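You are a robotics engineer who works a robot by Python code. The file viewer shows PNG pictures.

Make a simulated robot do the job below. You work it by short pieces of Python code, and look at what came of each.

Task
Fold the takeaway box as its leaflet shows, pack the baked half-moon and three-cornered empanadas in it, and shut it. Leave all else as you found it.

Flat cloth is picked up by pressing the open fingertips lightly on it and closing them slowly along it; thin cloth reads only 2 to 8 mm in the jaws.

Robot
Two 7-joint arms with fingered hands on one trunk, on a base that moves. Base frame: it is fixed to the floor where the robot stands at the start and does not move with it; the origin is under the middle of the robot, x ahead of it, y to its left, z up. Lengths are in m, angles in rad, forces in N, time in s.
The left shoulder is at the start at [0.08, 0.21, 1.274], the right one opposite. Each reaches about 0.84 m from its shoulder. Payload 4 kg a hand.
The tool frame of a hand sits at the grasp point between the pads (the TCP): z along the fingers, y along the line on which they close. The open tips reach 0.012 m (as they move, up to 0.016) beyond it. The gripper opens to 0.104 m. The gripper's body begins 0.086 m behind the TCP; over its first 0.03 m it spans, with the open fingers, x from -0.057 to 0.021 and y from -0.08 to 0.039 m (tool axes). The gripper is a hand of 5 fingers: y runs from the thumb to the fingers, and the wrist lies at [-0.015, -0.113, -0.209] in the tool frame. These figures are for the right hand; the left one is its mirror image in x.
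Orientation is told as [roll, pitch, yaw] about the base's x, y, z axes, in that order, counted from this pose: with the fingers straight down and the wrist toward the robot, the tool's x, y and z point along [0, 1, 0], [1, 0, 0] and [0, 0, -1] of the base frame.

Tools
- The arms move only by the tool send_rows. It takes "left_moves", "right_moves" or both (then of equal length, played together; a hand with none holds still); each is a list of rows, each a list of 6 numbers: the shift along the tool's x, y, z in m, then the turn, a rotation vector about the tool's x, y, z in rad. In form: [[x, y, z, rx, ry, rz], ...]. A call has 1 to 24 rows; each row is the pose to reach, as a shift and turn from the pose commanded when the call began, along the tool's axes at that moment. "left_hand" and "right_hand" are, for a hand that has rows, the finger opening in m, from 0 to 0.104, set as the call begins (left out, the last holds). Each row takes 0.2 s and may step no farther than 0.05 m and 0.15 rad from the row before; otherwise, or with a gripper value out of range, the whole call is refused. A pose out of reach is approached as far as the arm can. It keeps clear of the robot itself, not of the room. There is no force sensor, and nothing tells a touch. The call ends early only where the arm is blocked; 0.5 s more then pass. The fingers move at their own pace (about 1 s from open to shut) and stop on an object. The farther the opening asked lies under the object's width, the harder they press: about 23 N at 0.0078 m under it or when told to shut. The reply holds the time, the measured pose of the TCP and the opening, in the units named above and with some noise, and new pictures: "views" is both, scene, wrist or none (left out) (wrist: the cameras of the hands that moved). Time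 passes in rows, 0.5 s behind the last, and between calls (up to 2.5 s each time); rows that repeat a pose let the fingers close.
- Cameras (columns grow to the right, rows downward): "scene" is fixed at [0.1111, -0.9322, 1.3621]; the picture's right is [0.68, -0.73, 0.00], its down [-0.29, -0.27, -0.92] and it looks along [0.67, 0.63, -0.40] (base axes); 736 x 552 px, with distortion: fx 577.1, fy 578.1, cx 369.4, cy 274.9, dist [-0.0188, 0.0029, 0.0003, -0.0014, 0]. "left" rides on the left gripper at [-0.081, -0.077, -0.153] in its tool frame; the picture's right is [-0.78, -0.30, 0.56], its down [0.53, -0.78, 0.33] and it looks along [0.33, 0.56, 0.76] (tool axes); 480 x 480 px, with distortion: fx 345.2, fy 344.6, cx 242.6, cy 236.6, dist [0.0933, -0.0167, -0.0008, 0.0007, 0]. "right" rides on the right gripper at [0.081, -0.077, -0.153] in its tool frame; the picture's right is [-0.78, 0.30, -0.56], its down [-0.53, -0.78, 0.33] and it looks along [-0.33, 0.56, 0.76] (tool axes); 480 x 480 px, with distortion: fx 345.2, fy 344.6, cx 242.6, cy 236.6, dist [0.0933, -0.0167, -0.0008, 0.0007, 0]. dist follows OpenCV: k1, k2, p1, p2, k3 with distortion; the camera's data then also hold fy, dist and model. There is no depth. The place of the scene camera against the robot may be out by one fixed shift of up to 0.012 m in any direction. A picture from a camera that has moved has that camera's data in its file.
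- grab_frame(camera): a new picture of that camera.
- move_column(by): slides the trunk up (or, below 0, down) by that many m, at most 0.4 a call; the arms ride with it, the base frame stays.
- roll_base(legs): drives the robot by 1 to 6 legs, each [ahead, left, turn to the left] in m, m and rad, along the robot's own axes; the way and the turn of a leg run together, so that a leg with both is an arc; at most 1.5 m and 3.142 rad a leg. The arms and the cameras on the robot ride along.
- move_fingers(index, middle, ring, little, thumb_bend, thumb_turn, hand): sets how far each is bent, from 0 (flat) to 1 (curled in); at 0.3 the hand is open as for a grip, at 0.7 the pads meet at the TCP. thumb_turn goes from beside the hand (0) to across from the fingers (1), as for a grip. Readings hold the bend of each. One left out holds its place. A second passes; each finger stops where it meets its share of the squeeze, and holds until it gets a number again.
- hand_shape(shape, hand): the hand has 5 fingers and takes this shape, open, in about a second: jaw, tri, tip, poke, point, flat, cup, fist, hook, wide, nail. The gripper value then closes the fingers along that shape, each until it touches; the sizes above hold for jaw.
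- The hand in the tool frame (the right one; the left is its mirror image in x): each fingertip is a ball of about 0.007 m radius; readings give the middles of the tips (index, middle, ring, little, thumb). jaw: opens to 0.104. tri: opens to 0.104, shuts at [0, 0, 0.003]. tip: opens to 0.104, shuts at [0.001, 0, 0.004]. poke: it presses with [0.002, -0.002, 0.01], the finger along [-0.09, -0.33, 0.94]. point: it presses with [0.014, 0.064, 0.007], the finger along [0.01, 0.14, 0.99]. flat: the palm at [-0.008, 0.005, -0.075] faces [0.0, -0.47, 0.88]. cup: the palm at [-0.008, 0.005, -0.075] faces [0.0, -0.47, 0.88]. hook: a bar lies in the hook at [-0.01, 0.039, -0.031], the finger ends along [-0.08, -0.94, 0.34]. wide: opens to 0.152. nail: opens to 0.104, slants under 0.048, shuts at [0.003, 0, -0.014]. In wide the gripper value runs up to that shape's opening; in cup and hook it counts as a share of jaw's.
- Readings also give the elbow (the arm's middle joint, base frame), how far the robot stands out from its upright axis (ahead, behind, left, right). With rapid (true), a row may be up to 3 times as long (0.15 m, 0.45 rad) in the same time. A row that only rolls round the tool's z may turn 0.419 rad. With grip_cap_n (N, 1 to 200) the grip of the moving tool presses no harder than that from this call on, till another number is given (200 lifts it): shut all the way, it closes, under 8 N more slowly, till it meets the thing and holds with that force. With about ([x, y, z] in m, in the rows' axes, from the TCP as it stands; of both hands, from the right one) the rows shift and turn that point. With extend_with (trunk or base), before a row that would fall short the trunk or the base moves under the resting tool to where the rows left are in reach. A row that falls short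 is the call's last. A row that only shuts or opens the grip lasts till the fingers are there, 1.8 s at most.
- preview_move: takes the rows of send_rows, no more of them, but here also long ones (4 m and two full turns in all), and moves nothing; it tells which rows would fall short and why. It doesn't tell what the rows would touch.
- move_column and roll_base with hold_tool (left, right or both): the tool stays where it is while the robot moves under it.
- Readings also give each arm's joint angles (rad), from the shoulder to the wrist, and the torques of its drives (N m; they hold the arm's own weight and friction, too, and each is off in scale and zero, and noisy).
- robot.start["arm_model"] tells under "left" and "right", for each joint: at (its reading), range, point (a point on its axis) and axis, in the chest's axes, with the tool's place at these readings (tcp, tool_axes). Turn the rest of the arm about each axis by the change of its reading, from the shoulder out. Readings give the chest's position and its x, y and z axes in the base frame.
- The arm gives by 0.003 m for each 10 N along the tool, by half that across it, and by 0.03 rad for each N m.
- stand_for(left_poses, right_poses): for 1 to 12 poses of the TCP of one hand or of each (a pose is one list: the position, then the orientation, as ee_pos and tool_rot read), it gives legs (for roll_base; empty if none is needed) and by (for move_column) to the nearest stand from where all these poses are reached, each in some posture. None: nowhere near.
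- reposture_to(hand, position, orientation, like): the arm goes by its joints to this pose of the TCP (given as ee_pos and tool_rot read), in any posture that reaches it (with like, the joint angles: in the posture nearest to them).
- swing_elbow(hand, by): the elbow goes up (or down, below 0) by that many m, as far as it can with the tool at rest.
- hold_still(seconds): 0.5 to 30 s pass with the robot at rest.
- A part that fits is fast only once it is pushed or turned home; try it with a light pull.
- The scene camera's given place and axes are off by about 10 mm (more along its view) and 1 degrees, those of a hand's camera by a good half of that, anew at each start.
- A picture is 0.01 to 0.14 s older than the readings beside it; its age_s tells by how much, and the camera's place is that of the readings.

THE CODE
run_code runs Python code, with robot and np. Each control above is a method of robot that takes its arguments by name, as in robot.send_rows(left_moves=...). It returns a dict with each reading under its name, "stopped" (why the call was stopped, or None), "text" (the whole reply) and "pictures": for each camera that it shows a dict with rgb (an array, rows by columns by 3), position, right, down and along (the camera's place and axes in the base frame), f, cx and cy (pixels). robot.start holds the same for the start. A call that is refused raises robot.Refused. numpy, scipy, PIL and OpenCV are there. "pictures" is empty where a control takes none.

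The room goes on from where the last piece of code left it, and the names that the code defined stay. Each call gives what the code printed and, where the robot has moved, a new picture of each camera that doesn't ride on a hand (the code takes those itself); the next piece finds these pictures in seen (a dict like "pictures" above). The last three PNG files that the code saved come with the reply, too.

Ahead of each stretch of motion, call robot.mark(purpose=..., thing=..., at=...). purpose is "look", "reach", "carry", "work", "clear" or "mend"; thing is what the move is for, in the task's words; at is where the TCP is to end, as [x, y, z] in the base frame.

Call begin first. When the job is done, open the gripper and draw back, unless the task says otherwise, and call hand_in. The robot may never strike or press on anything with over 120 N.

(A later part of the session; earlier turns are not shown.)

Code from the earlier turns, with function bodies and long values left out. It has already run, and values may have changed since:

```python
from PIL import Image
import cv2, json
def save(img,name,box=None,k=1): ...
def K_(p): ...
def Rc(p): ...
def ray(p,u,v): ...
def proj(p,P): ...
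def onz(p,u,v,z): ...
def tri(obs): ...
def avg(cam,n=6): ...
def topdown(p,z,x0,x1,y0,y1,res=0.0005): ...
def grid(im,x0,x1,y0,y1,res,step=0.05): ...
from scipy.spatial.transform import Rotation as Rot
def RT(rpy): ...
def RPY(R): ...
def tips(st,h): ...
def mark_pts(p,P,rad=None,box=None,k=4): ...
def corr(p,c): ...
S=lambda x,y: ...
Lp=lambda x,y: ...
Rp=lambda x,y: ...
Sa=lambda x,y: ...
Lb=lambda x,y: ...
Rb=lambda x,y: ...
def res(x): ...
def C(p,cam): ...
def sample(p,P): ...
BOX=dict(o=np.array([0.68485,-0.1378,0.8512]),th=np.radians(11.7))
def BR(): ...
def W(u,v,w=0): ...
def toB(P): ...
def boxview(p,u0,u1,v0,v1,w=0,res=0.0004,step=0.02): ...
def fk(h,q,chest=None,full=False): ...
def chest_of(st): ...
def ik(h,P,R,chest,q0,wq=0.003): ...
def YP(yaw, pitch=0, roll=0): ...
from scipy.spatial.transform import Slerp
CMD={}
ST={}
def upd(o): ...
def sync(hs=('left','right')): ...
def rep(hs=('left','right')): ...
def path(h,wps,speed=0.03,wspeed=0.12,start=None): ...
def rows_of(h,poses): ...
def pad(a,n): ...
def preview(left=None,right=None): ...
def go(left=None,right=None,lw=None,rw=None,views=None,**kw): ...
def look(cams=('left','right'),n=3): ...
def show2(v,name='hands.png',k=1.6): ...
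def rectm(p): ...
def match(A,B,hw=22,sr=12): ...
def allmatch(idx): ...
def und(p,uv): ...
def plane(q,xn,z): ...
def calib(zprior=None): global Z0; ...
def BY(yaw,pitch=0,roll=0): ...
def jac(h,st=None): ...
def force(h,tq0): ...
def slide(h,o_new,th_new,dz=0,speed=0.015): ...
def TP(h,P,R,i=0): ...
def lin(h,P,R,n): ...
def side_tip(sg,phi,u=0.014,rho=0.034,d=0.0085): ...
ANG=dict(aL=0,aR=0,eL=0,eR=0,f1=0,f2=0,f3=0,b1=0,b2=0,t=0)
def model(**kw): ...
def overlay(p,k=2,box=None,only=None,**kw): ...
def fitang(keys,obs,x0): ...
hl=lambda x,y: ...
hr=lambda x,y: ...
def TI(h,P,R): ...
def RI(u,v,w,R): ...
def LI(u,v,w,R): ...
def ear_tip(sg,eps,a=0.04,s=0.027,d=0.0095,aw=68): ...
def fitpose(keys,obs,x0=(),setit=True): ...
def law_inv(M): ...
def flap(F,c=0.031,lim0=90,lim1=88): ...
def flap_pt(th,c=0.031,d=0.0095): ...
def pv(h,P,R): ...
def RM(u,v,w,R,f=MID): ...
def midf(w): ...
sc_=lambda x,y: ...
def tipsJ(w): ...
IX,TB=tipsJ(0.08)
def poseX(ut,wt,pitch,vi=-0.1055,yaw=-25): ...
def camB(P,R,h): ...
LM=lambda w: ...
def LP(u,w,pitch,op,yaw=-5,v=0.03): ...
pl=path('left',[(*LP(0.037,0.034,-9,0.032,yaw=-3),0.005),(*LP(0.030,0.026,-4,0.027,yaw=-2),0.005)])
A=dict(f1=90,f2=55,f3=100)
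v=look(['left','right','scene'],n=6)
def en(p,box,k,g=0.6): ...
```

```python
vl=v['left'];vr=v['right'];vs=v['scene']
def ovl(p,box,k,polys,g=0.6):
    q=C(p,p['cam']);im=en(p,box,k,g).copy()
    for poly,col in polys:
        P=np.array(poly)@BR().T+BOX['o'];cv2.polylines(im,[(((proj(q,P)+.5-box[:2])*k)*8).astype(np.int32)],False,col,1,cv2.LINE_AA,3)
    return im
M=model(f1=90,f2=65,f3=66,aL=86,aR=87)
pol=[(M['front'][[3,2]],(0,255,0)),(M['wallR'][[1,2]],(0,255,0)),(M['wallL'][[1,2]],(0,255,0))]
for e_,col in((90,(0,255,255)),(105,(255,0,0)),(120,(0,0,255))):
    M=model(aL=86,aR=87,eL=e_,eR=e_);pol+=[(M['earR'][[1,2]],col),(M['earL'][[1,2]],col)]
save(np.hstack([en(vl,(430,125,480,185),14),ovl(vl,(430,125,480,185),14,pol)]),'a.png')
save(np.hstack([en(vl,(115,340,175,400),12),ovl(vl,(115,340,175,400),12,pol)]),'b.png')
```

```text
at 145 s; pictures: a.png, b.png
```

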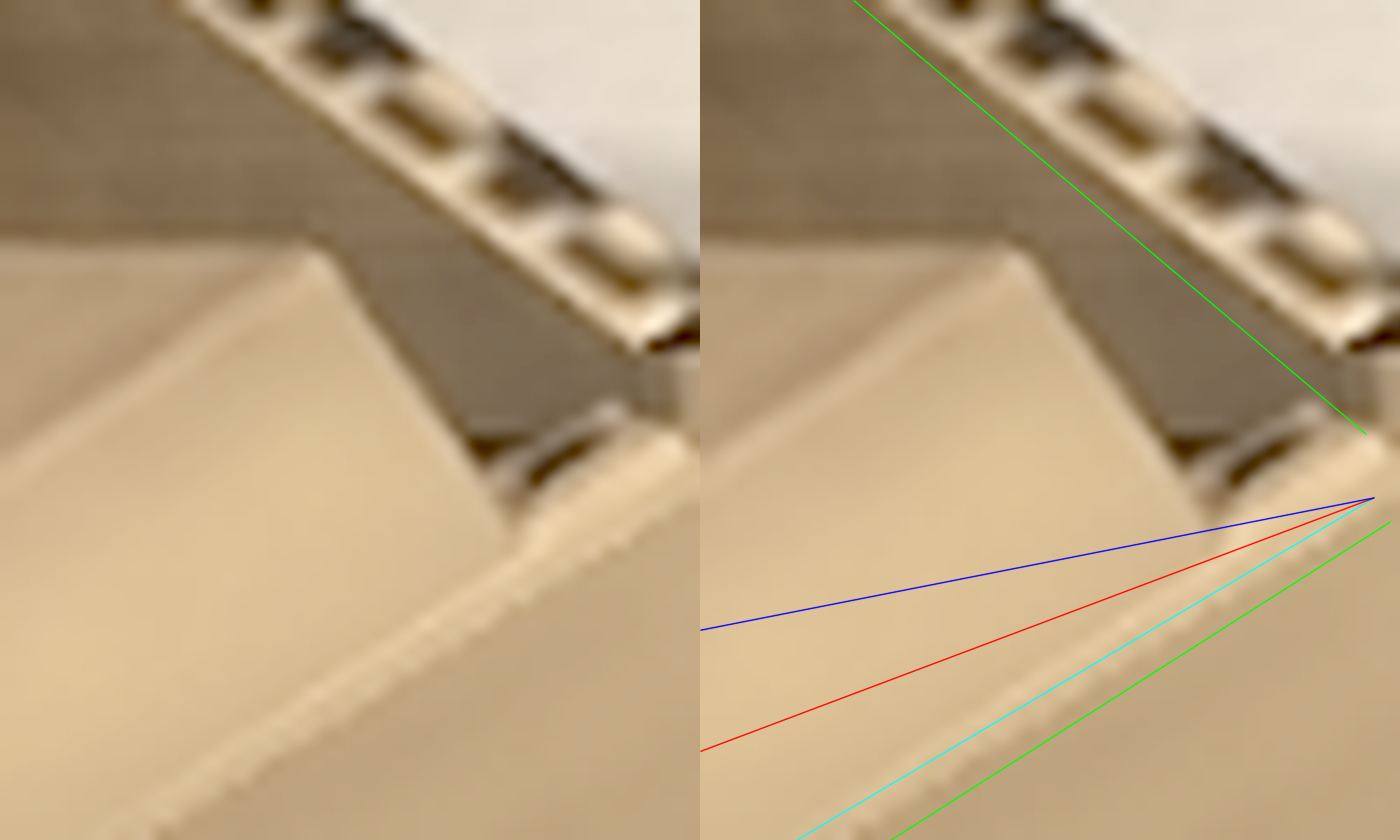

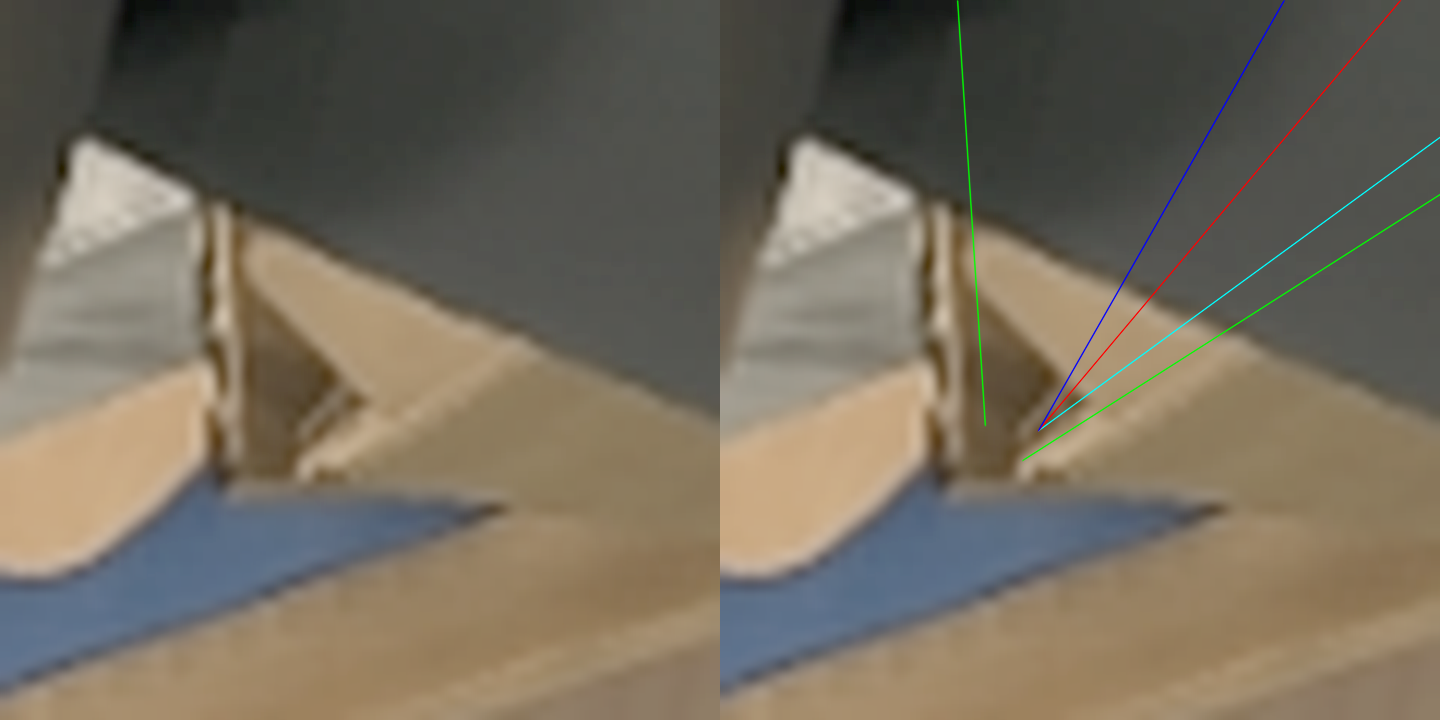

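```python
import inspect
print(BOX, ANG)
rep(['left','right']) if True else None
```

```text
{'o': array([ 0.6131, -0.1875,  0.8519]), 'th': np.float64(0.22988861969868185)} {'aL': np.float64(89.09178506503167), 'aR': np.float64(92.10703119339836), 'eL': 91, 'eR': 90, 'f1': 90, 'f2': np.float64(49.70010883200409), 'f3': np.float64(71.1221794111928), 'b1': 0, 'b2': 0, 't': 0}
left pos [ 0.622  -0.1672  0.8922] box [0.0132 0.0177 0.0403] err mm [ 4.7 -1.  11.5] rot err [ 0.01  -0.031  0.007] w 0.0362 
   bend [0.56, 0.55, 0.59, 0.6, 0.58, 1.0] q [0.089, 1.114, -1.728, 1.388, 0.379, -1.417, 1.728] tq [-2.88, 2.13, 0.08, 1.9, 2.82, 0.76, -0.14]
right pos [ 0.7194 -0.2571  0.9009] box [ 0.0876 -0.092   0.049 ] err mm [-1.  -0.6 -1.1] rot err [-0.002 -0.005 -0.004] w 0.0788 
   bend [0.39, 0.4, 0.39, 0.41, 0.4, 0.99] q [0.328, 1.093, -1.297, 1.026, 0.705, -1.278, 0.908] tq [-0.89, 14.67, 4.31, 3.6, -0.37, 0.55, -0.05]
at 145 s; pictures: none, as the robot has not moved
```

```python
v=look(('left','right','scene'),4)
save(en(v['left'],(0,0,480,480),2,0.7),'l.png');save(en(v['right'],(0,0,480,480),2,0.7),'r.png');save(v['scene'],'s.png',k=1.5)
for h in ('left','right'):
    print(h,toB(tips(ST,h)).round(4), toB(C(v[h],h)['position']))
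```

```text
left [[ 0.0398  0.0119  0.0386]
 [ 0.041   0.0279  0.0405]
 [ 0.0355  0.0451  0.0428]
 [ 0.0359  0.0603  0.0546]
 [-0.0077  0.0188  0.036 ]] [-0.0846 -0.0572  0.187 ]
right [[ 0.1308 -0.1051  0.0341]
 [ 0.1233 -0.1215  0.0338]
 [ 0.1193 -0.1365  0.0375]
 [ 0.1133 -0.1495  0.0515]
 [ 0.0451 -0.0721  0.057 ]] [ 0.0848 -0.0009  0.2223]
at 145 s; pictures: l.png, r.png, s.png
```

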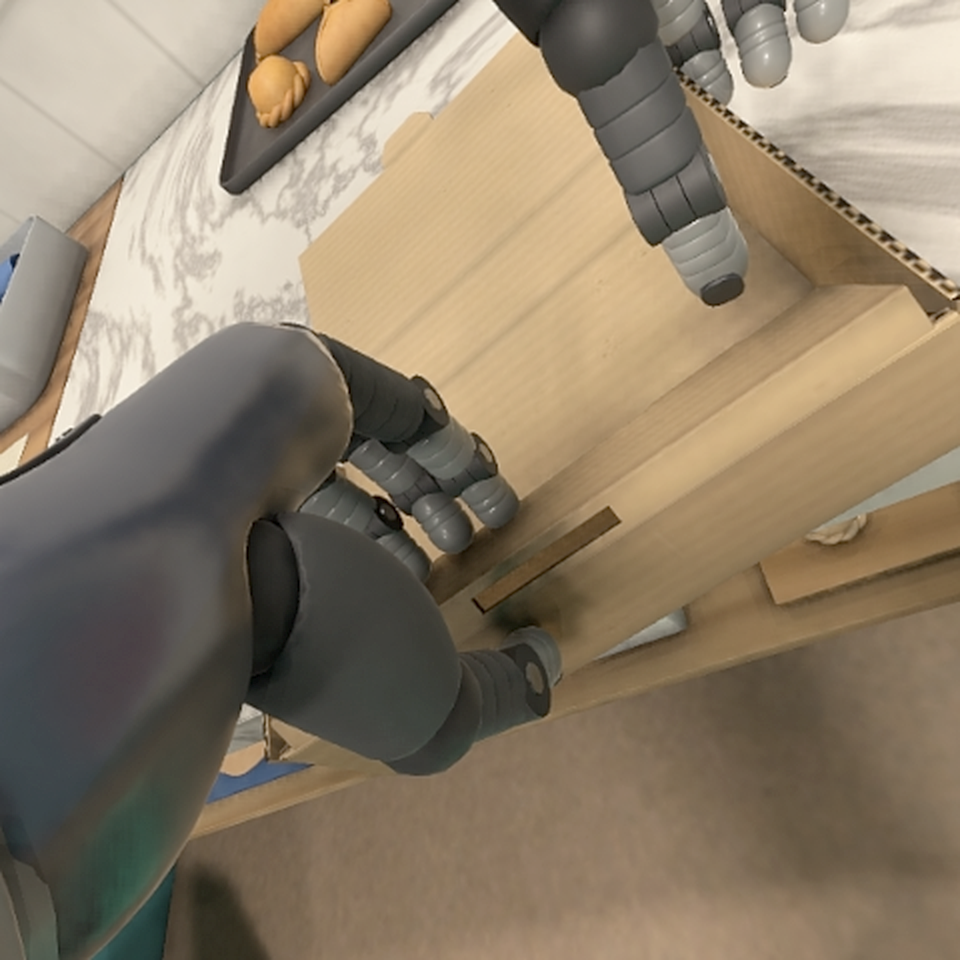

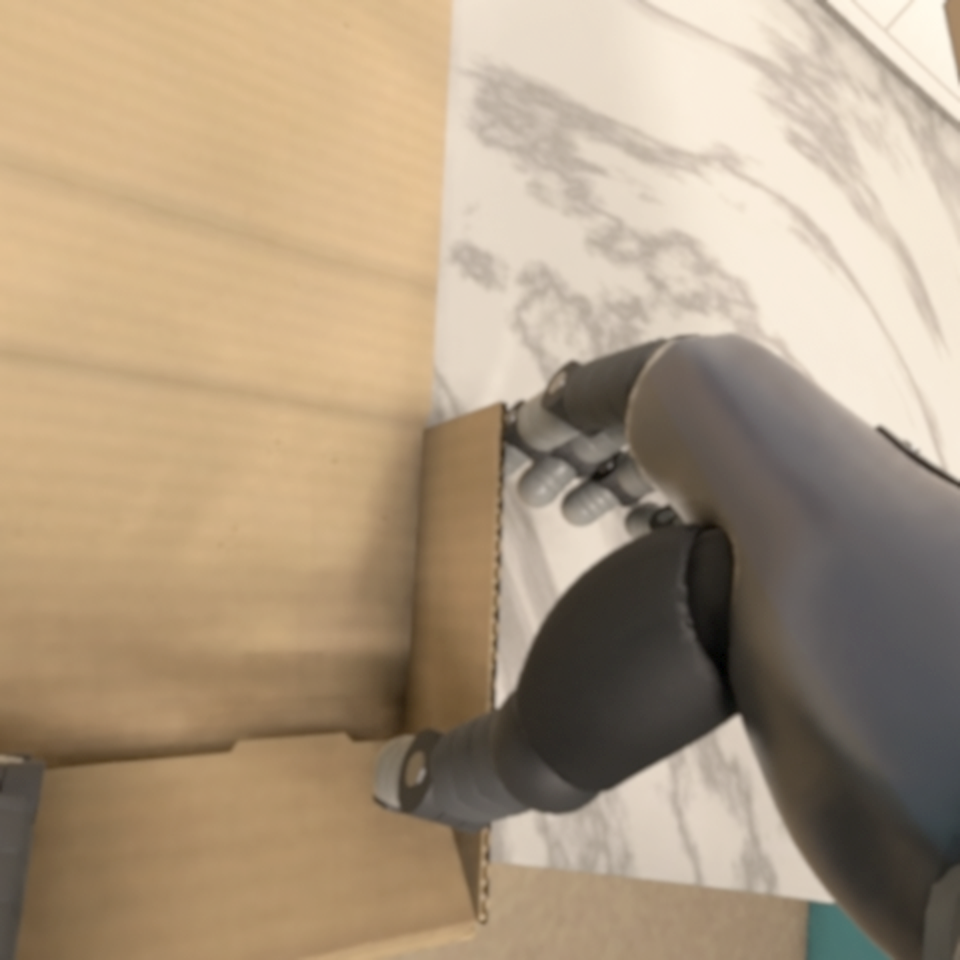

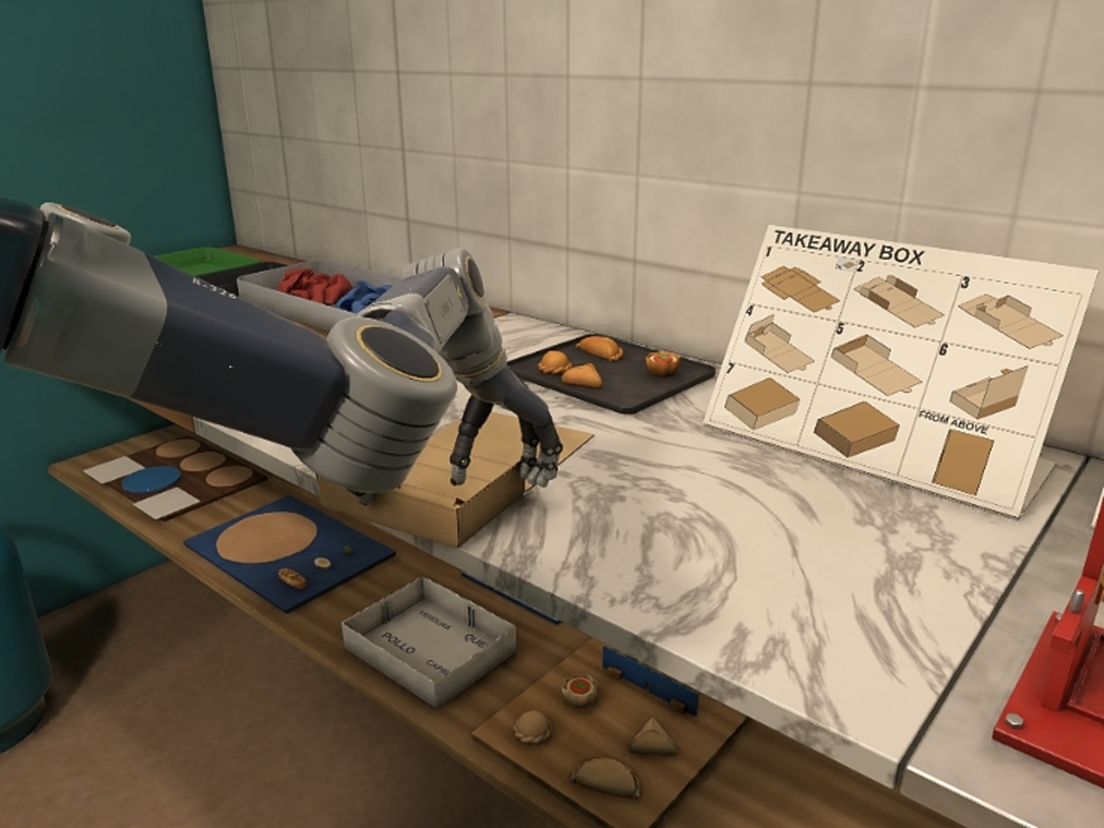

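```python
p=look(('left',),8)['left']
a=en(p,(225,240,325,320),8,0.6);save(a,'a.png')
b=en(p,(110,330,190,400),10,0.5);save(b,'b.png')
c=en(p,(390,110,480,200),9,0.7);save(c,'c.png')
```

```text
at 145 s; pictures: a.png, b.png, c.png
```

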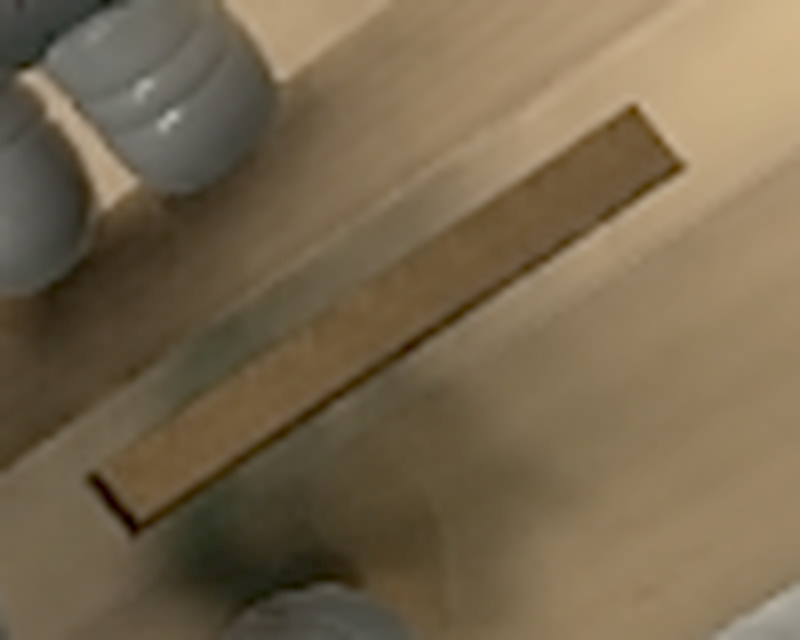

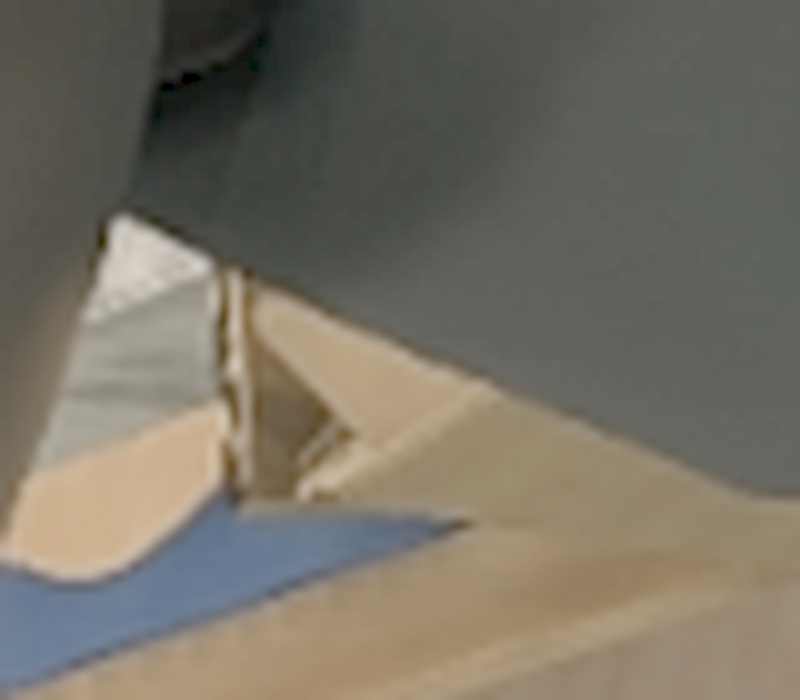

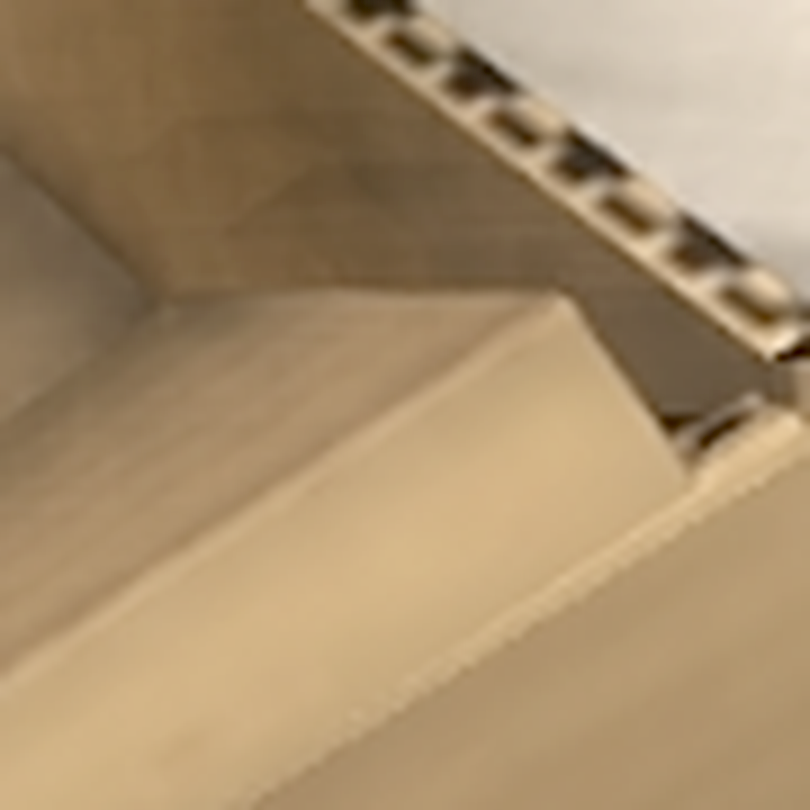

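```python
P,R=CMD['right']
Pn=P+BR()@np.array([0,0.006,0])
robot.mark(purpose='work',thing='box side wall',at=[float(x) for x in Pn])
o=go(right=path('right',[(Pn,R,0.003)]))
rep()
v=look(('left','right'),4);show2(v)
c=en(v['left'],(390,110,480,200),8,0.7);b=en(v['left'],(110,320,200,410),8,0.5);save(np.hstack([b,c]),'c.png')
print(toB(tips(ST,'right')).round(4));print(toB(tips(ST,'left')).round(4))
```

```text
left pos [ 0.6217 -0.1674  0.8922] box [0.0129 0.0176 0.0403] err mm [ 4.4 -1.2 11.5] rot err [ 0.01  -0.031  0.008] w 0.0362 
   bend [0.56, 0.55, 0.59, 0.6, 0.58, 1.0] q [0.089, 1.114, -1.728, 1.388, 0.379, -1.419, 1.73] tq [-2.91, 2.58, 0.45, 2.16, 2.59, 1.0, -0.1]
right pos [ 0.7199 -0.2528  0.9022] box [ 0.0891 -0.0879  0.0503] err mm [ 0.8 -2.2  0.2] rot err [-0.001 -0.004 -0.011] w 0.0801 
   bend [0.38, 0.4, 0.39, 0.41, 0.4, 0.99] q [0.318, 1.093, -1.293, 1.023, 0.703, -1.283, 0.918] tq [-2.51, 13.93, 4.46, 4.68, 0.5, 0.97, -0.15]
[[ 0.1332 -0.1034  0.0346]
 [ 0.1246 -0.1176  0.035 ]
 [ 0.1205 -0.1326  0.0388]
 [ 0.1144 -0.1456  0.0527]
 [ 0.0467 -0.0677  0.0583]]
[[ 0.0395  0.0118  0.0386]
 [ 0.0406  0.0278  0.0405]
 [ 0.0351  0.045   0.0428]
 [ 0.0355  0.0602  0.0546]
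 [-0.008   0.0187  0.036 ]]
at 146 s; pictures: scene, hands.png, c.png
```

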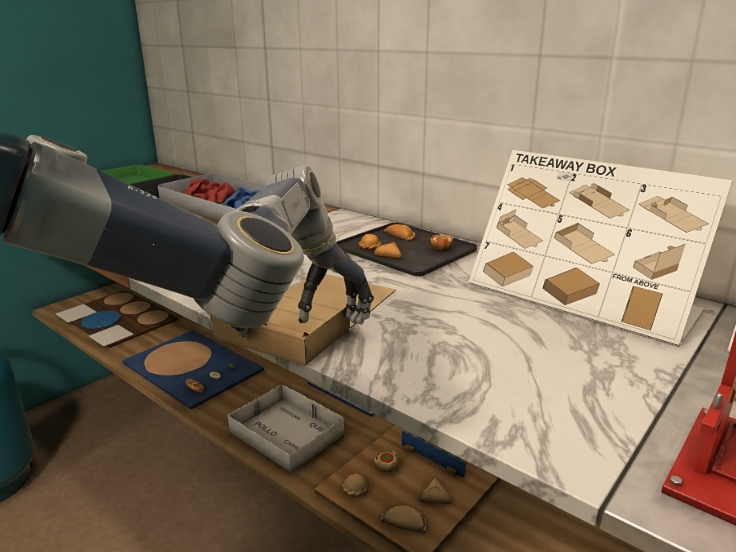

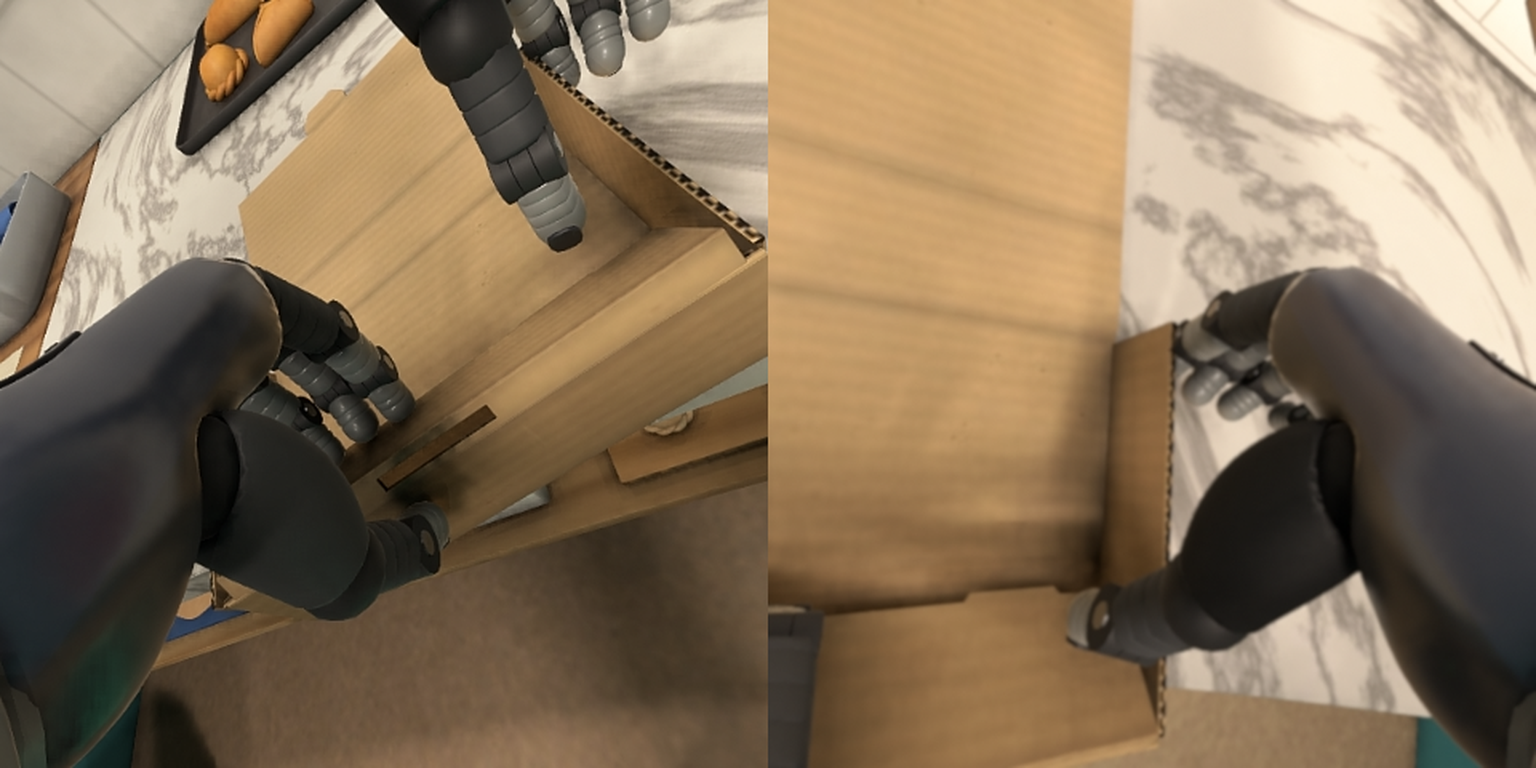

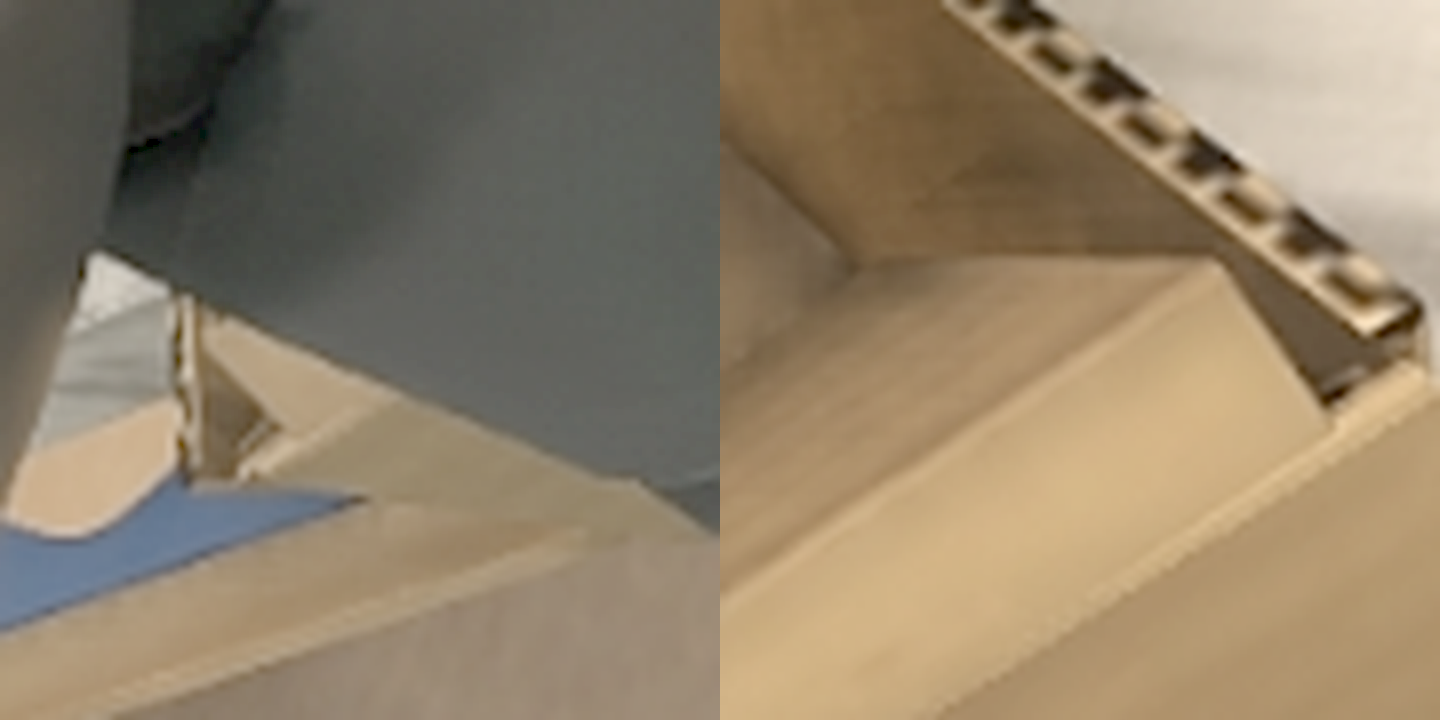

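```python
print(IX,TB)
def hpts(h,P,R):
    s=1 if h=='right' else -1
    pts=[([0.081*s,-0.077,-0.153],0.03),([-0.015*s,-0.113,-0.209],0.05),([-0.015*s,-0.02,-0.105],0.045),([-0.015*s,-0.06,-0.15],0.045),([-0.015*s,0.03,-0.065],0.03),([0,-0.045,-0.05],0.018)]
    return [(P+R@np.array(p),r) for p,r in pts]
def clear(Pl,Rl,Pr,Rr):
    A=hpts('left',Pl,Rl);B=hpts('right',Pr,Rr)
    return min((round(np.linalg.norm(a-b)-ra-rb,3),i,j) for i,(a,ra) in enumerate(A) for j,(b,rb) in enumerate(B))
Pl=np.array(ST['left_ee_pos']);Rl=RT(ST['left_tool_rot'])
print('now',clear(Pl,Rl,*CMD['right']))
for yaw in (60,75,90):
  for pitch in (0,-15):
    for roll in (-20,0,20):
        R=BY(yaw,pitch,roll);P=W(0.128,0.105,0.034)-R@IX
        print(yaw,pitch,roll,clear(Pl,Rl,P,R),'thumb',toB(P+R@TB).round(3),'wrist',toB(hpts('right',P,R)[1][0]).round(3),'cam',toB(hpts('right',P,R)[0][0]).round(3))
print({k:ST[k] for k in ST if 'elbow' in k},toB(ST['right_elbow']),toB(ST['left_elbow']))
```

```text
[0.006  0.0468 0.004 ] [ 0.     -0.0468  0.0025]
now (np.float64(0.058), 2, 0)
60 0 -20 (np.float64(-0.037), 2, 0) thumb [0.086 0.021 0.037] wrist [ 0.002 -0.007  0.241] cam [-0.041  0.06   0.156]
60 0 0 (np.float64(-0.023), 2, 0) thumb [0.086 0.021 0.036] wrist [ 0.066 -0.044  0.247] cam [0.001 0.035 0.191]
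60 0 20 (np.float64(0.023), 2, 0) thumb [0.086 0.021 0.033] wrist [ 0.128 -0.08   0.227] cam [0.052 0.006 0.207]
60 -15 -20 (np.float64(-0.042), 4, 2) thumb [0.087 0.023 0.013] wrist [-0.022 -0.049  0.193] cam [-0.055  0.036  0.12 ]
60 -15 0 (np.float64(-0.044), 2, 0) thumb [0.088 0.023 0.011] wrist [ 0.041 -0.087  0.198] cam [-0.017  0.004  0.154]
60 -15 20 (np.float64(0.008), 2, 0) thumb [0.088 0.024 0.009] wrist [ 0.106 -0.118  0.179] cam [ 0.031 -0.029  0.169]
75 0 -20 (np.float64(-0.054), 2, 0) thumb [0.109 0.013 0.037] wrist [ 0.035 -0.036  0.241] cam [-0.024  0.018  0.156]
75 0 0 (np.float64(-0.006), 2, 0) thumb [0.11  0.013 0.036] wrist [ 0.107 -0.055  0.247] cam [0.024 0.005 0.191]
75 0 20 (np.float64(0.049), 2, 0) thumb [0.11  0.013 0.033] wrist [ 0.176 -0.073  0.227] cam [ 0.08  -0.01   0.207]
75 -15 -20 (np.float64(-0.025), 2, 0) thumb [0.109 0.015 0.013] wrist [ 0.023 -0.082  0.193] cam [-0.031 -0.009  0.12 ]
75 -15 0 (np.float64(-0.003), 2, 0) thumb [0.11  0.016 0.011] wrist [ 0.094 -0.103  0.198] cam [ 0.014 -0.03   0.154]
75 -15 20 (np.float64(0.047), 2, 0) thumb [0.111 0.016 0.009] wrist [ 0.165 -0.116  0.179] cam [ 0.069 -0.049  0.169]
90 0 -20 (np.float64(-0.018), 2, 0) thumb [0.133 0.011 0.037] wrist [ 0.075 -0.055  0.241] cam [ 0.004 -0.019  0.156]
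90 0 0 (np.float64(0.025), 2, 0) thumb [0.134 0.011 0.036] wrist [ 0.149 -0.055  0.247] cam [ 0.053 -0.019  0.191]
90 0 20 (np.float64(0.072), 4, 5) thumb [0.134 0.011 0.033] wrist [ 0.221 -0.055  0.227] cam [ 0.111 -0.019  0.207]
90 -15 -20 (np.float64(0.003), 4, 2) thumb [0.133 0.014 0.013] wrist [ 0.075 -0.103  0.193] cam [ 0.004 -0.046  0.12 ]
90 -15 0 (np.float64(0.038), 2, 0) thumb [0.134 0.014 0.011] wrist [ 0.149 -0.105  0.198] cam [ 0.053 -0.055  0.154]
90 -15 20 (np.float64(0.073), 4, 0) thumb [0.134 0.015 0.009] wrist [ 0.221 -0.099  0.179] cam [ 0.111 -0.059  0.169]
{'left_elbow': [0.4453, 0.1151, 1.1456], 'right_elbow': [0.4269, -0.4502, 1.1339]} [-0.2412 -0.2134  0.282 ] [-0.0945  0.3328  0.2937]
at 146 s; pictures: none, as the robot has not moved
```

```python
P0,R0_=CMD['right']
for yaw,pitch,roll in((85,0,15),(80,-5,20),(90,-5,10),(75,-5,20)):
    R=BY(yaw,pitch,roll);Pa=W(0.128,0.122,0.078)-R@IX;Pb=W(0.128,0.120,0.034)-R@IX;Pc=W(0.128,0.100,0.034)-R@IX
    Rm=Slerp([0,1],Rot.from_matrix([R0_,R]))(0.6).as_matrix()
    pp=path('right',[(P0+BR()@np.array([0.015,-0.004,0.045]),R0_),(W(0.15,-0.02,0.10),Rm),(Pa,R),(Pb,R),(Pc,R)])
    print(yaw,pitch,roll,min(clear(Pl,Rl,*q) for q in pp));preview(right=pp)
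```

```text
85 0 15 (np.float64(0.052), 2, 0)
right 20 right hand would fall short: row 12, 13, 14, 15, 16, 17, 18, 19, 20 (row 12: joint 4 at its end (1 is at the shoulder); short by 0.005 m and 0.052 rad; no clear posture reaches the last pose from here; it does with the base 0.1 m ahead and 0.0 to the left and the trunk moved by -0.15; with extend_with the robot looks for a place from which the rows are in reach)
right fingertips at the last pose, as now bent (base frame): [[0.715, -0.059, 0.887], [0.731, -0.059, 0.882], [0.747, -0.056, 0.882], [0.765, -0.055, 0.892], [0.734, -0.154, 0.886]]
80 -5 20 (np.float64(0.05), 4, 5)
right 20 right hand would fall short: row 12, 13, 14, 15, 16, 17, 18, 19, 20 (row 12: joint 4 at its end (1 is at the shoulder); short by 0.006 m and 0.052 rad; no clear posture reaches the last pose from here; it does with the base 0.1 m ahead and 0.0 to the left and the trunk moved by -0.15; with extend_with the robot looks for a place from which the rows are in reach)
right fingertips at the last pose, as now bent (base frame): [[0.715, -0.059, 0.887], [0.731, -0.06, 0.881], [0.747, -0.058, 0.88], [0.766, -0.06, 0.887], [0.726, -0.155, 0.877]]
90 -5 10 (np.float64(0.047), 2, 0)
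right 21 right hand would fall short: row 14, 15, 16, 17, 18, 19, 20, 21 (row 14: joint 4 at its end (1 is at the shoulder); short by 0.016 m and 0.122 rad; no clear posture reaches the last pose from here; it does with the base 0.1 m ahead and 0.0 to the left and the trunk moved by -0.15; with extend_with the robot looks for a place from which the rows are in reach)
right fingertips at the last pose, as now bent (base frame): [[0.715, -0.059, 0.887], [0.731, -0.057, 0.884], [0.747, -0.053, 0.885], [0.764, -0.052, 0.896], [0.742, -0.152, 0.879]]
75 -5 20 (np.float64(0.042), 2, 0)
right 19 right hand would fall short: row 12, 13, 14, 15, 16, 17, 18, 19 (row 12: joint 4 at its end (1 is at the shoulder); short by 0.007 m and 0.052 rad; no clear posture reaches the last pose from here; it does with the base 0.1 m ahead and 0.0 to the left and the trunk moved by -0.15; with extend_with the robot looks for a place from which the rows are in reach)
right fingertips at the last pose, as now bent (base frame): [[0.716, -0.059, 0.887], [0.731, -0.061, 0.881], [0.747, -0.061, 0.879], [0.766, -0.064, 0.887], [0.717, -0.156, 0.877]]
at 146 s; pictures: scene
```

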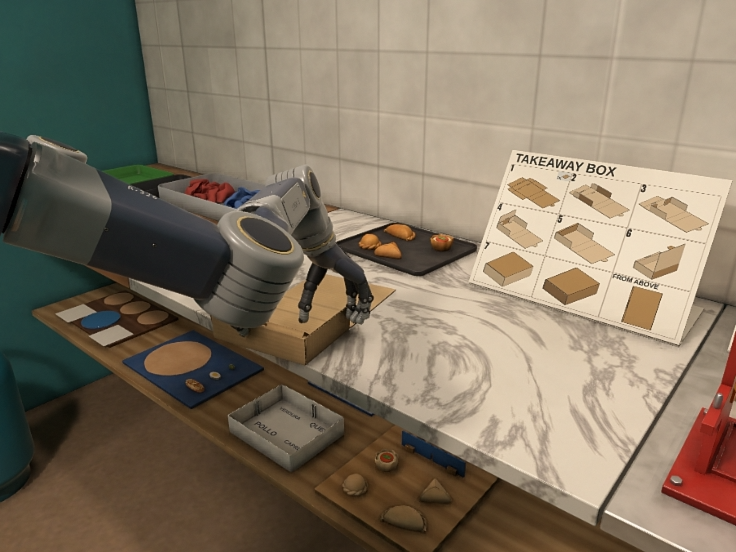

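```python
am=robot.start['arm_model'];print([j['range'] for j in am['left']['joints']] if 'joints' in am['left'] else am['left'])
print([j['range'] for j in am['right']['joints']] if 'joints' in am['right'] else '')
print({k:ST[k] for k in ST if not k.startswith(('left','right')) and k!='text'})
R=BY(85,0,15);Pc=W(0.128,0.112,0.034)-R@IX
pl=[list(map(float,np.r_[ST['left_ee_pos'],ST['left_tool_rot']]))]
pr=[list(map(float,np.r_[Pc,RPY(R)])),list(map(float,np.r_[Pc+[0,0,0.05],RPY(R)]))]
print(robot.stand_for(left_poses=pl,right_poses=pr))
```

```text
{'at': [-0.09547, 0.45553, -0.1021, 1.96699, -0.07802, -1.78425, 0.16022], 'range': [[-1.8675, 1.8675], [-1.15192, 2.16421], [-2.56563, 2.56563], [0.03491, 2.56563], [-2.86234, 2.86234], [-2.00713, 2.00713], [-3.00197, 3.00197]], 'point': [[0.0775, 0.2103, 0.0702], [0.0776, 0.2103, 0.0002], [0.1172, 0.2065, -0.0806], [0.1919, 0.2014, -0.2777], [0.2386, 0.1886, -0.1924], [0.3693, 0.1569, -0.0391], [0.4116, 0.1569, -0.0949]], 'axis': [[-0.0019, 0.0002, 1.0], [-0.0953, -0.9955, 0.0], [-0.4396, 0.0421, 0.8972], [-0.1858, -0.9816, -0.045], [-0.641, 0.1558, -0.7516], [-0.1272, -0.9872, -0.0961], [-0.6039, 0.0002, 0.797]], 'slides': [False, False, False, False, False, False, False], 'tcp': [0.4834, 0.1418, -0.248], 'tool_axes': [[0.0001, 1.0, -0.0002], [1.0, -0.0001, 0.0027], [0.0027, -0.0002, -1.0]]}

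{'stopped': None, 'clock': 145.9, 'trunk travel left (down, up)': [-0.651, 0.189], 'robot x, y, heading': [0.1019, -0.1376, 0.001], 'stands out': [0.695, 0.27, 0.314, 0.387], 'chest position': [0.1038, -0.1414, 1.2753], 'chest axes': [[1.0, 0.0036, -0.0019], [-0.0036, 1.0, 0.0003], [0.0019, -0.0003, 1.0]]}
{'stopped': None, 'text': 'legs: [[0.225, 0.15, 0.0]]\nby: 0.0', 'legs': [[0.225, 0.15, 0.0]], 'by': 0.0, 'pictures': {}}
at 146 s; pictures: scene
```

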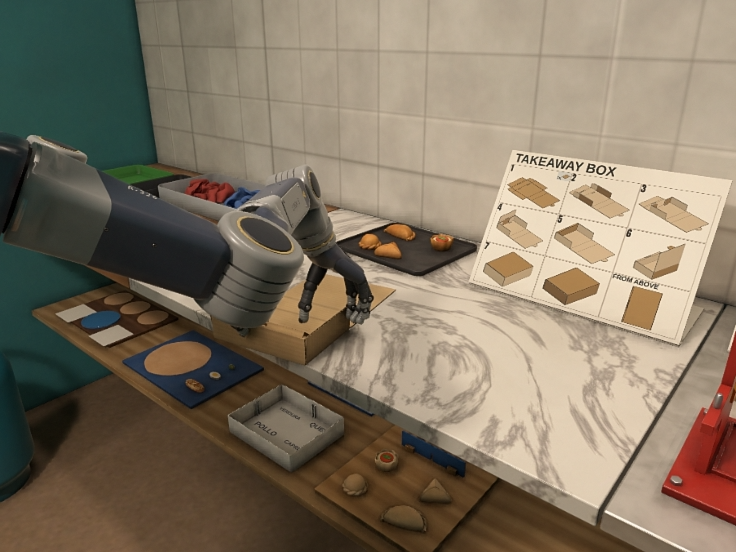

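```python
c0,A0=chest_of(ST);ql0=np.array(ST['left_joint angles']);qr0=np.array(ST['right_joint angles'])
Pr0,Rr0=CMD['right']
def stand(dx,dy,th,dz): return (c0+[dx,dy,dz],Rot.from_euler('z',np.radians(th)).as_matrix()@A0)
for st in [(0.08,0,25,0),(0.10,0,25,0),(0.12,0,20,0),(0.12,-0.03,25,0),(0.15,0,15,0),(0.10,0,30,0),(0.14,0,25,0),(0.06,0,35,0)]:
    ql=ql0.copy();qr=qr0.copy()
    for s in np.linspace(0.2,1,5):
        ch=stand(*(np.array(st)*s));ql,e=ik('left',Pl,Rl,ch,ql);qr,er=ik('right',Pr0,Rr0,ch,qr)
    pts=fk('left',ql,ch,True)[2];ptr=fk('right',qr,ch,True)[2]
    print(st,'L',ql.round(2),round(e,3),'elb',((pts[3][0]-ch[0])@ch[1]).round(2),'wr',((pts[5][0]-ch[0])@ch[1]).round(2),'R now',qr.round(2),round(er,3))
    for ypr in((85,0,15),(80,-10,15)):
        R=BY(*ypr);Pc=W(0.128,0.118,0.034)-R@IX;q=qr.copy()
        for s in np.linspace(0.2,1,5):
            q,e=ik('right',Pr0+(Pc-Pr0)*s,Slerp([0,1],Rot.from_matrix([Rr0,R]))(s).as_matrix(),ch,q)
        print('      R',ypr,q.round(2),round(e,3))
```

```text
(0.08, 0, 25, 0) L [-0.41  1.12 -1.68  1.29  0.39 -1.39  1.69] 0.0 elb [ 0.33  0.12 -0.13] wr [ 0.26 -0.16 -0.19] R now [ 1.31  0.85 -1.56  1.77  0.51 -1.51  1.04] 0.0
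      R (85, 0, 15) [ 0.71  0.99 -1.27  0.96  1.63 -1.38 -1.09] 0.0
      R (80, -10, 15) [ 0.82  0.9  -1.26  0.99  1.72 -1.31 -1.19] 0.0
(0.1, 0, 25, 0) L [-0.4   1.1  -1.69  1.36  0.37 -1.44  1.73] 0.0 elb [ 0.33  0.12 -0.13] wr [ 0.24 -0.16 -0.19] R now [ 1.37  0.84 -1.62  1.85  0.49 -1.53  1.06] 0.0
      R (85, 0, 15) [ 0.77  0.97 -1.33  1.07  1.62 -1.36 -1.04] 0.0
      R (80, -10, 15) [ 0.89  0.88 -1.33  1.1   1.71 -1.28 -1.14] 0.0
(0.12, 0, 20, 0) L [-0.3   1.07 -1.73  1.48  0.34 -1.54  1.8 ] 0.0 elb [ 0.34  0.15 -0.14] wr [ 0.23 -0.13 -0.19] R now [ 1.25  0.83 -1.63  1.86  0.48 -1.54  1.11] 0.0
      R (85, 0, 15) [ 0.66  0.97 -1.33  1.09  1.62 -1.34 -1.01] 0.0
      R (80, -10, 15) [ 0.78  0.88 -1.34  1.12  1.71 -1.25 -1.11] 0.0
(0.12, -0.03, 25, 0) L [-0.27  1.08 -1.75  1.5   0.33 -1.48  1.74] 0.0 elb [ 0.34  0.16 -0.14] wr [ 0.23 -0.12 -0.19] R now [ 1.3   0.82 -1.65  1.89  0.45 -1.58  1.17] 0.0
      R (85, 0, 15) [ 0.73  0.96 -1.35  1.13  1.61 -1.3  -0.95] 0.0
      R (80, -10, 15) [ 0.87  0.86 -1.38  1.17  1.7  -1.21 -1.06] 0.0
(0.15, 0, 15, 0) L [-0.21  1.02 -1.77  1.61  0.3  -1.66  1.88] 0.0 elb [ 0.33  0.17 -0.15] wr [ 0.22 -0.1  -0.19] R now [ 1.15  0.82 -1.66  1.9   0.46 -1.57  1.17] 0.0
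      R (85, 0, 15) [ 0.58  0.96 -1.36  1.14  1.61 -1.3  -0.96] 0.0
      R (80, -10, 15) [ 0.71  0.87 -1.38  1.18  1.7  -1.21 -1.07] 0.0
(0.1, 0, 30, 0) L [-0.49  1.11 -1.68  1.3   0.39 -1.39  1.69] 0.0 elb [ 0.33  0.1  -0.13] wr [ 0.23 -0.18 -0.19] R now [ 1.55  0.84 -1.67  1.9   0.49 -1.52  1.05] 0.0
      R (85, 0, 15) [ 0.94  0.96 -1.38  1.16  1.63 -1.35 -1.02] 0.0
      R (80, -10, 15) [ 1.06  0.87 -1.39  1.17  1.72 -1.28 -1.13] 0.0
(0.14, 0, 25, 0) L [-0.38  1.07 -1.73  1.48  0.33 -1.54  1.79] 0.0 elb [ 0.33  0.13 -0.14] wr [ 0.2  -0.14 -0.19] R now [ 1.49  0.83 -1.76  1.98  0.46 -1.55  1.14] 0.0
      R (85, 0, 15) [ 0.88  0.95 -1.45  1.27  1.62 -1.29 -0.94] 0.0
      R (80, -10, 15) [ 1.02  0.86 -1.48  1.29  1.71 -1.2  -1.06] 0.0
(0.06, 0, 35, 0) L [-0.62  1.16 -1.63  1.07  0.45 -1.24  1.57] 0.0 elb [ 0.31  0.07 -0.12] wr [ 0.24 -0.22 -0.19] R now [ 1.61  0.85 -1.58  1.8   0.53 -1.48  0.96] 0.0
      R (85, 0, 15) [ 0.98  0.98 -1.3   1.02  1.63 -1.41 -1.11] 0.0
      R (80, -10, 15) [ 1.09  0.89 -1.29  1.04  1.72 -1.35 -1.21] 0.0
at 146 s; pictures: none, as the robot has not moved
```

```python
robot.mark(purpose='mend',thing='box side wall',at=[float(x) for x in ST['left_ee_pos']])
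o=upd(robot.roll_base(legs=[[0.11,-0.01,0.27]],hold_tool='both'))
print(o['text'][:600]);rep();print(ST['robot x, y, heading'],ST['left_elbow'],ST['right_elbow'])
print(toB(tips(ST,'left')).round(4));print(toB(tips(ST,'right')).round(4))
v=look(('left','right'),4);show2(v)
```

```text
clock: 148.7
left_ee_pos: [0.621, -0.1662, 0.8898]
left_tool_rot: [-0.002, -0.094, 0.202]
left_width: 0.0362
left_shape: jaw
left_bend: [0.56, 0.55, 0.59, 0.6, 0.57, 1.0]
left_fingertips: [[-0.0051, 0.0264, 0.0044], [0.0109, 0.0273, 0.0027], [0.028, 0.0216, -0.0002], [0.0433, 0.0228, -0.0119], [0.0005, -0.0213, 0.0022]]
left_joint angles: [-0.232, 1.066, -1.742, 1.491, 0.344, -1.541, 1.822]
left_joint torques: [-1.5, 3.99, 0.91, 1.29, 1.81, 0.52, -0.21]
left_elbow: [0.4914, 0.1184, 1.1351]
right_ee_pos: [0.7179, -0.2502, 0.9015]
right_tool_rot: [0.001, 0.24, -0.2]
right_width: 0.0792
right_sha
left pos [ 0.621  -0.1662  0.8898] box [0.0125 0.0189 0.0379] err mm [3.7 0.  9.1] rot err [ 0.003 -0.024  0.007] w 0.0362 
   bend [0.56, 0.55, 0.59, 0.6, 0.57, 1.0] q [-0.232, 1.066, -1.742, 1.491, 0.344, -1.541, 1.822] tq [-1.5, 3.99, 0.91, 1.29, 1.81, 0.52, -0.21]
right pos [ 0.7179 -0.2502  0.9015] box [ 0.0877 -0.085   0.0496] err mm [-1.2  0.4 -0.5] rot err [ 0.    -0.004  0.006] w 0.0792 
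   bend [0.39, 0.4, 0.39, 0.41, 0.4, 0.99] q [1.1, 0.85, -1.567, 1.78, 0.497, -1.522, 1.091] tq [-1.57, 8.58, 4.16, 4.56, 0.08, 0.75, -0.14]
[0.2077, -0.1343, 0.28] [0.4914, 0.1184, 1.1351] [0.4827, -0.4954, 1.0763]
[[ 0.039   0.0131  0.036 ]
 [ 0.0402  0.029   0.0378]
 [ 0.0348  0.0463  0.0401]
 [ 0.0353  0.0616  0.0518]
 [-0.0085  0.02    0.0337]]
[[ 0.1313 -0.098   0.0349]
 [ 0.1237 -0.114   0.0343]
 [ 0.1199 -0.1291  0.038 ]
 [ 0.1148 -0.1438  0.0519]
 [ 0.045  -0.0655  0.0576]]
at 149 s; pictures: scene, hands.png
```

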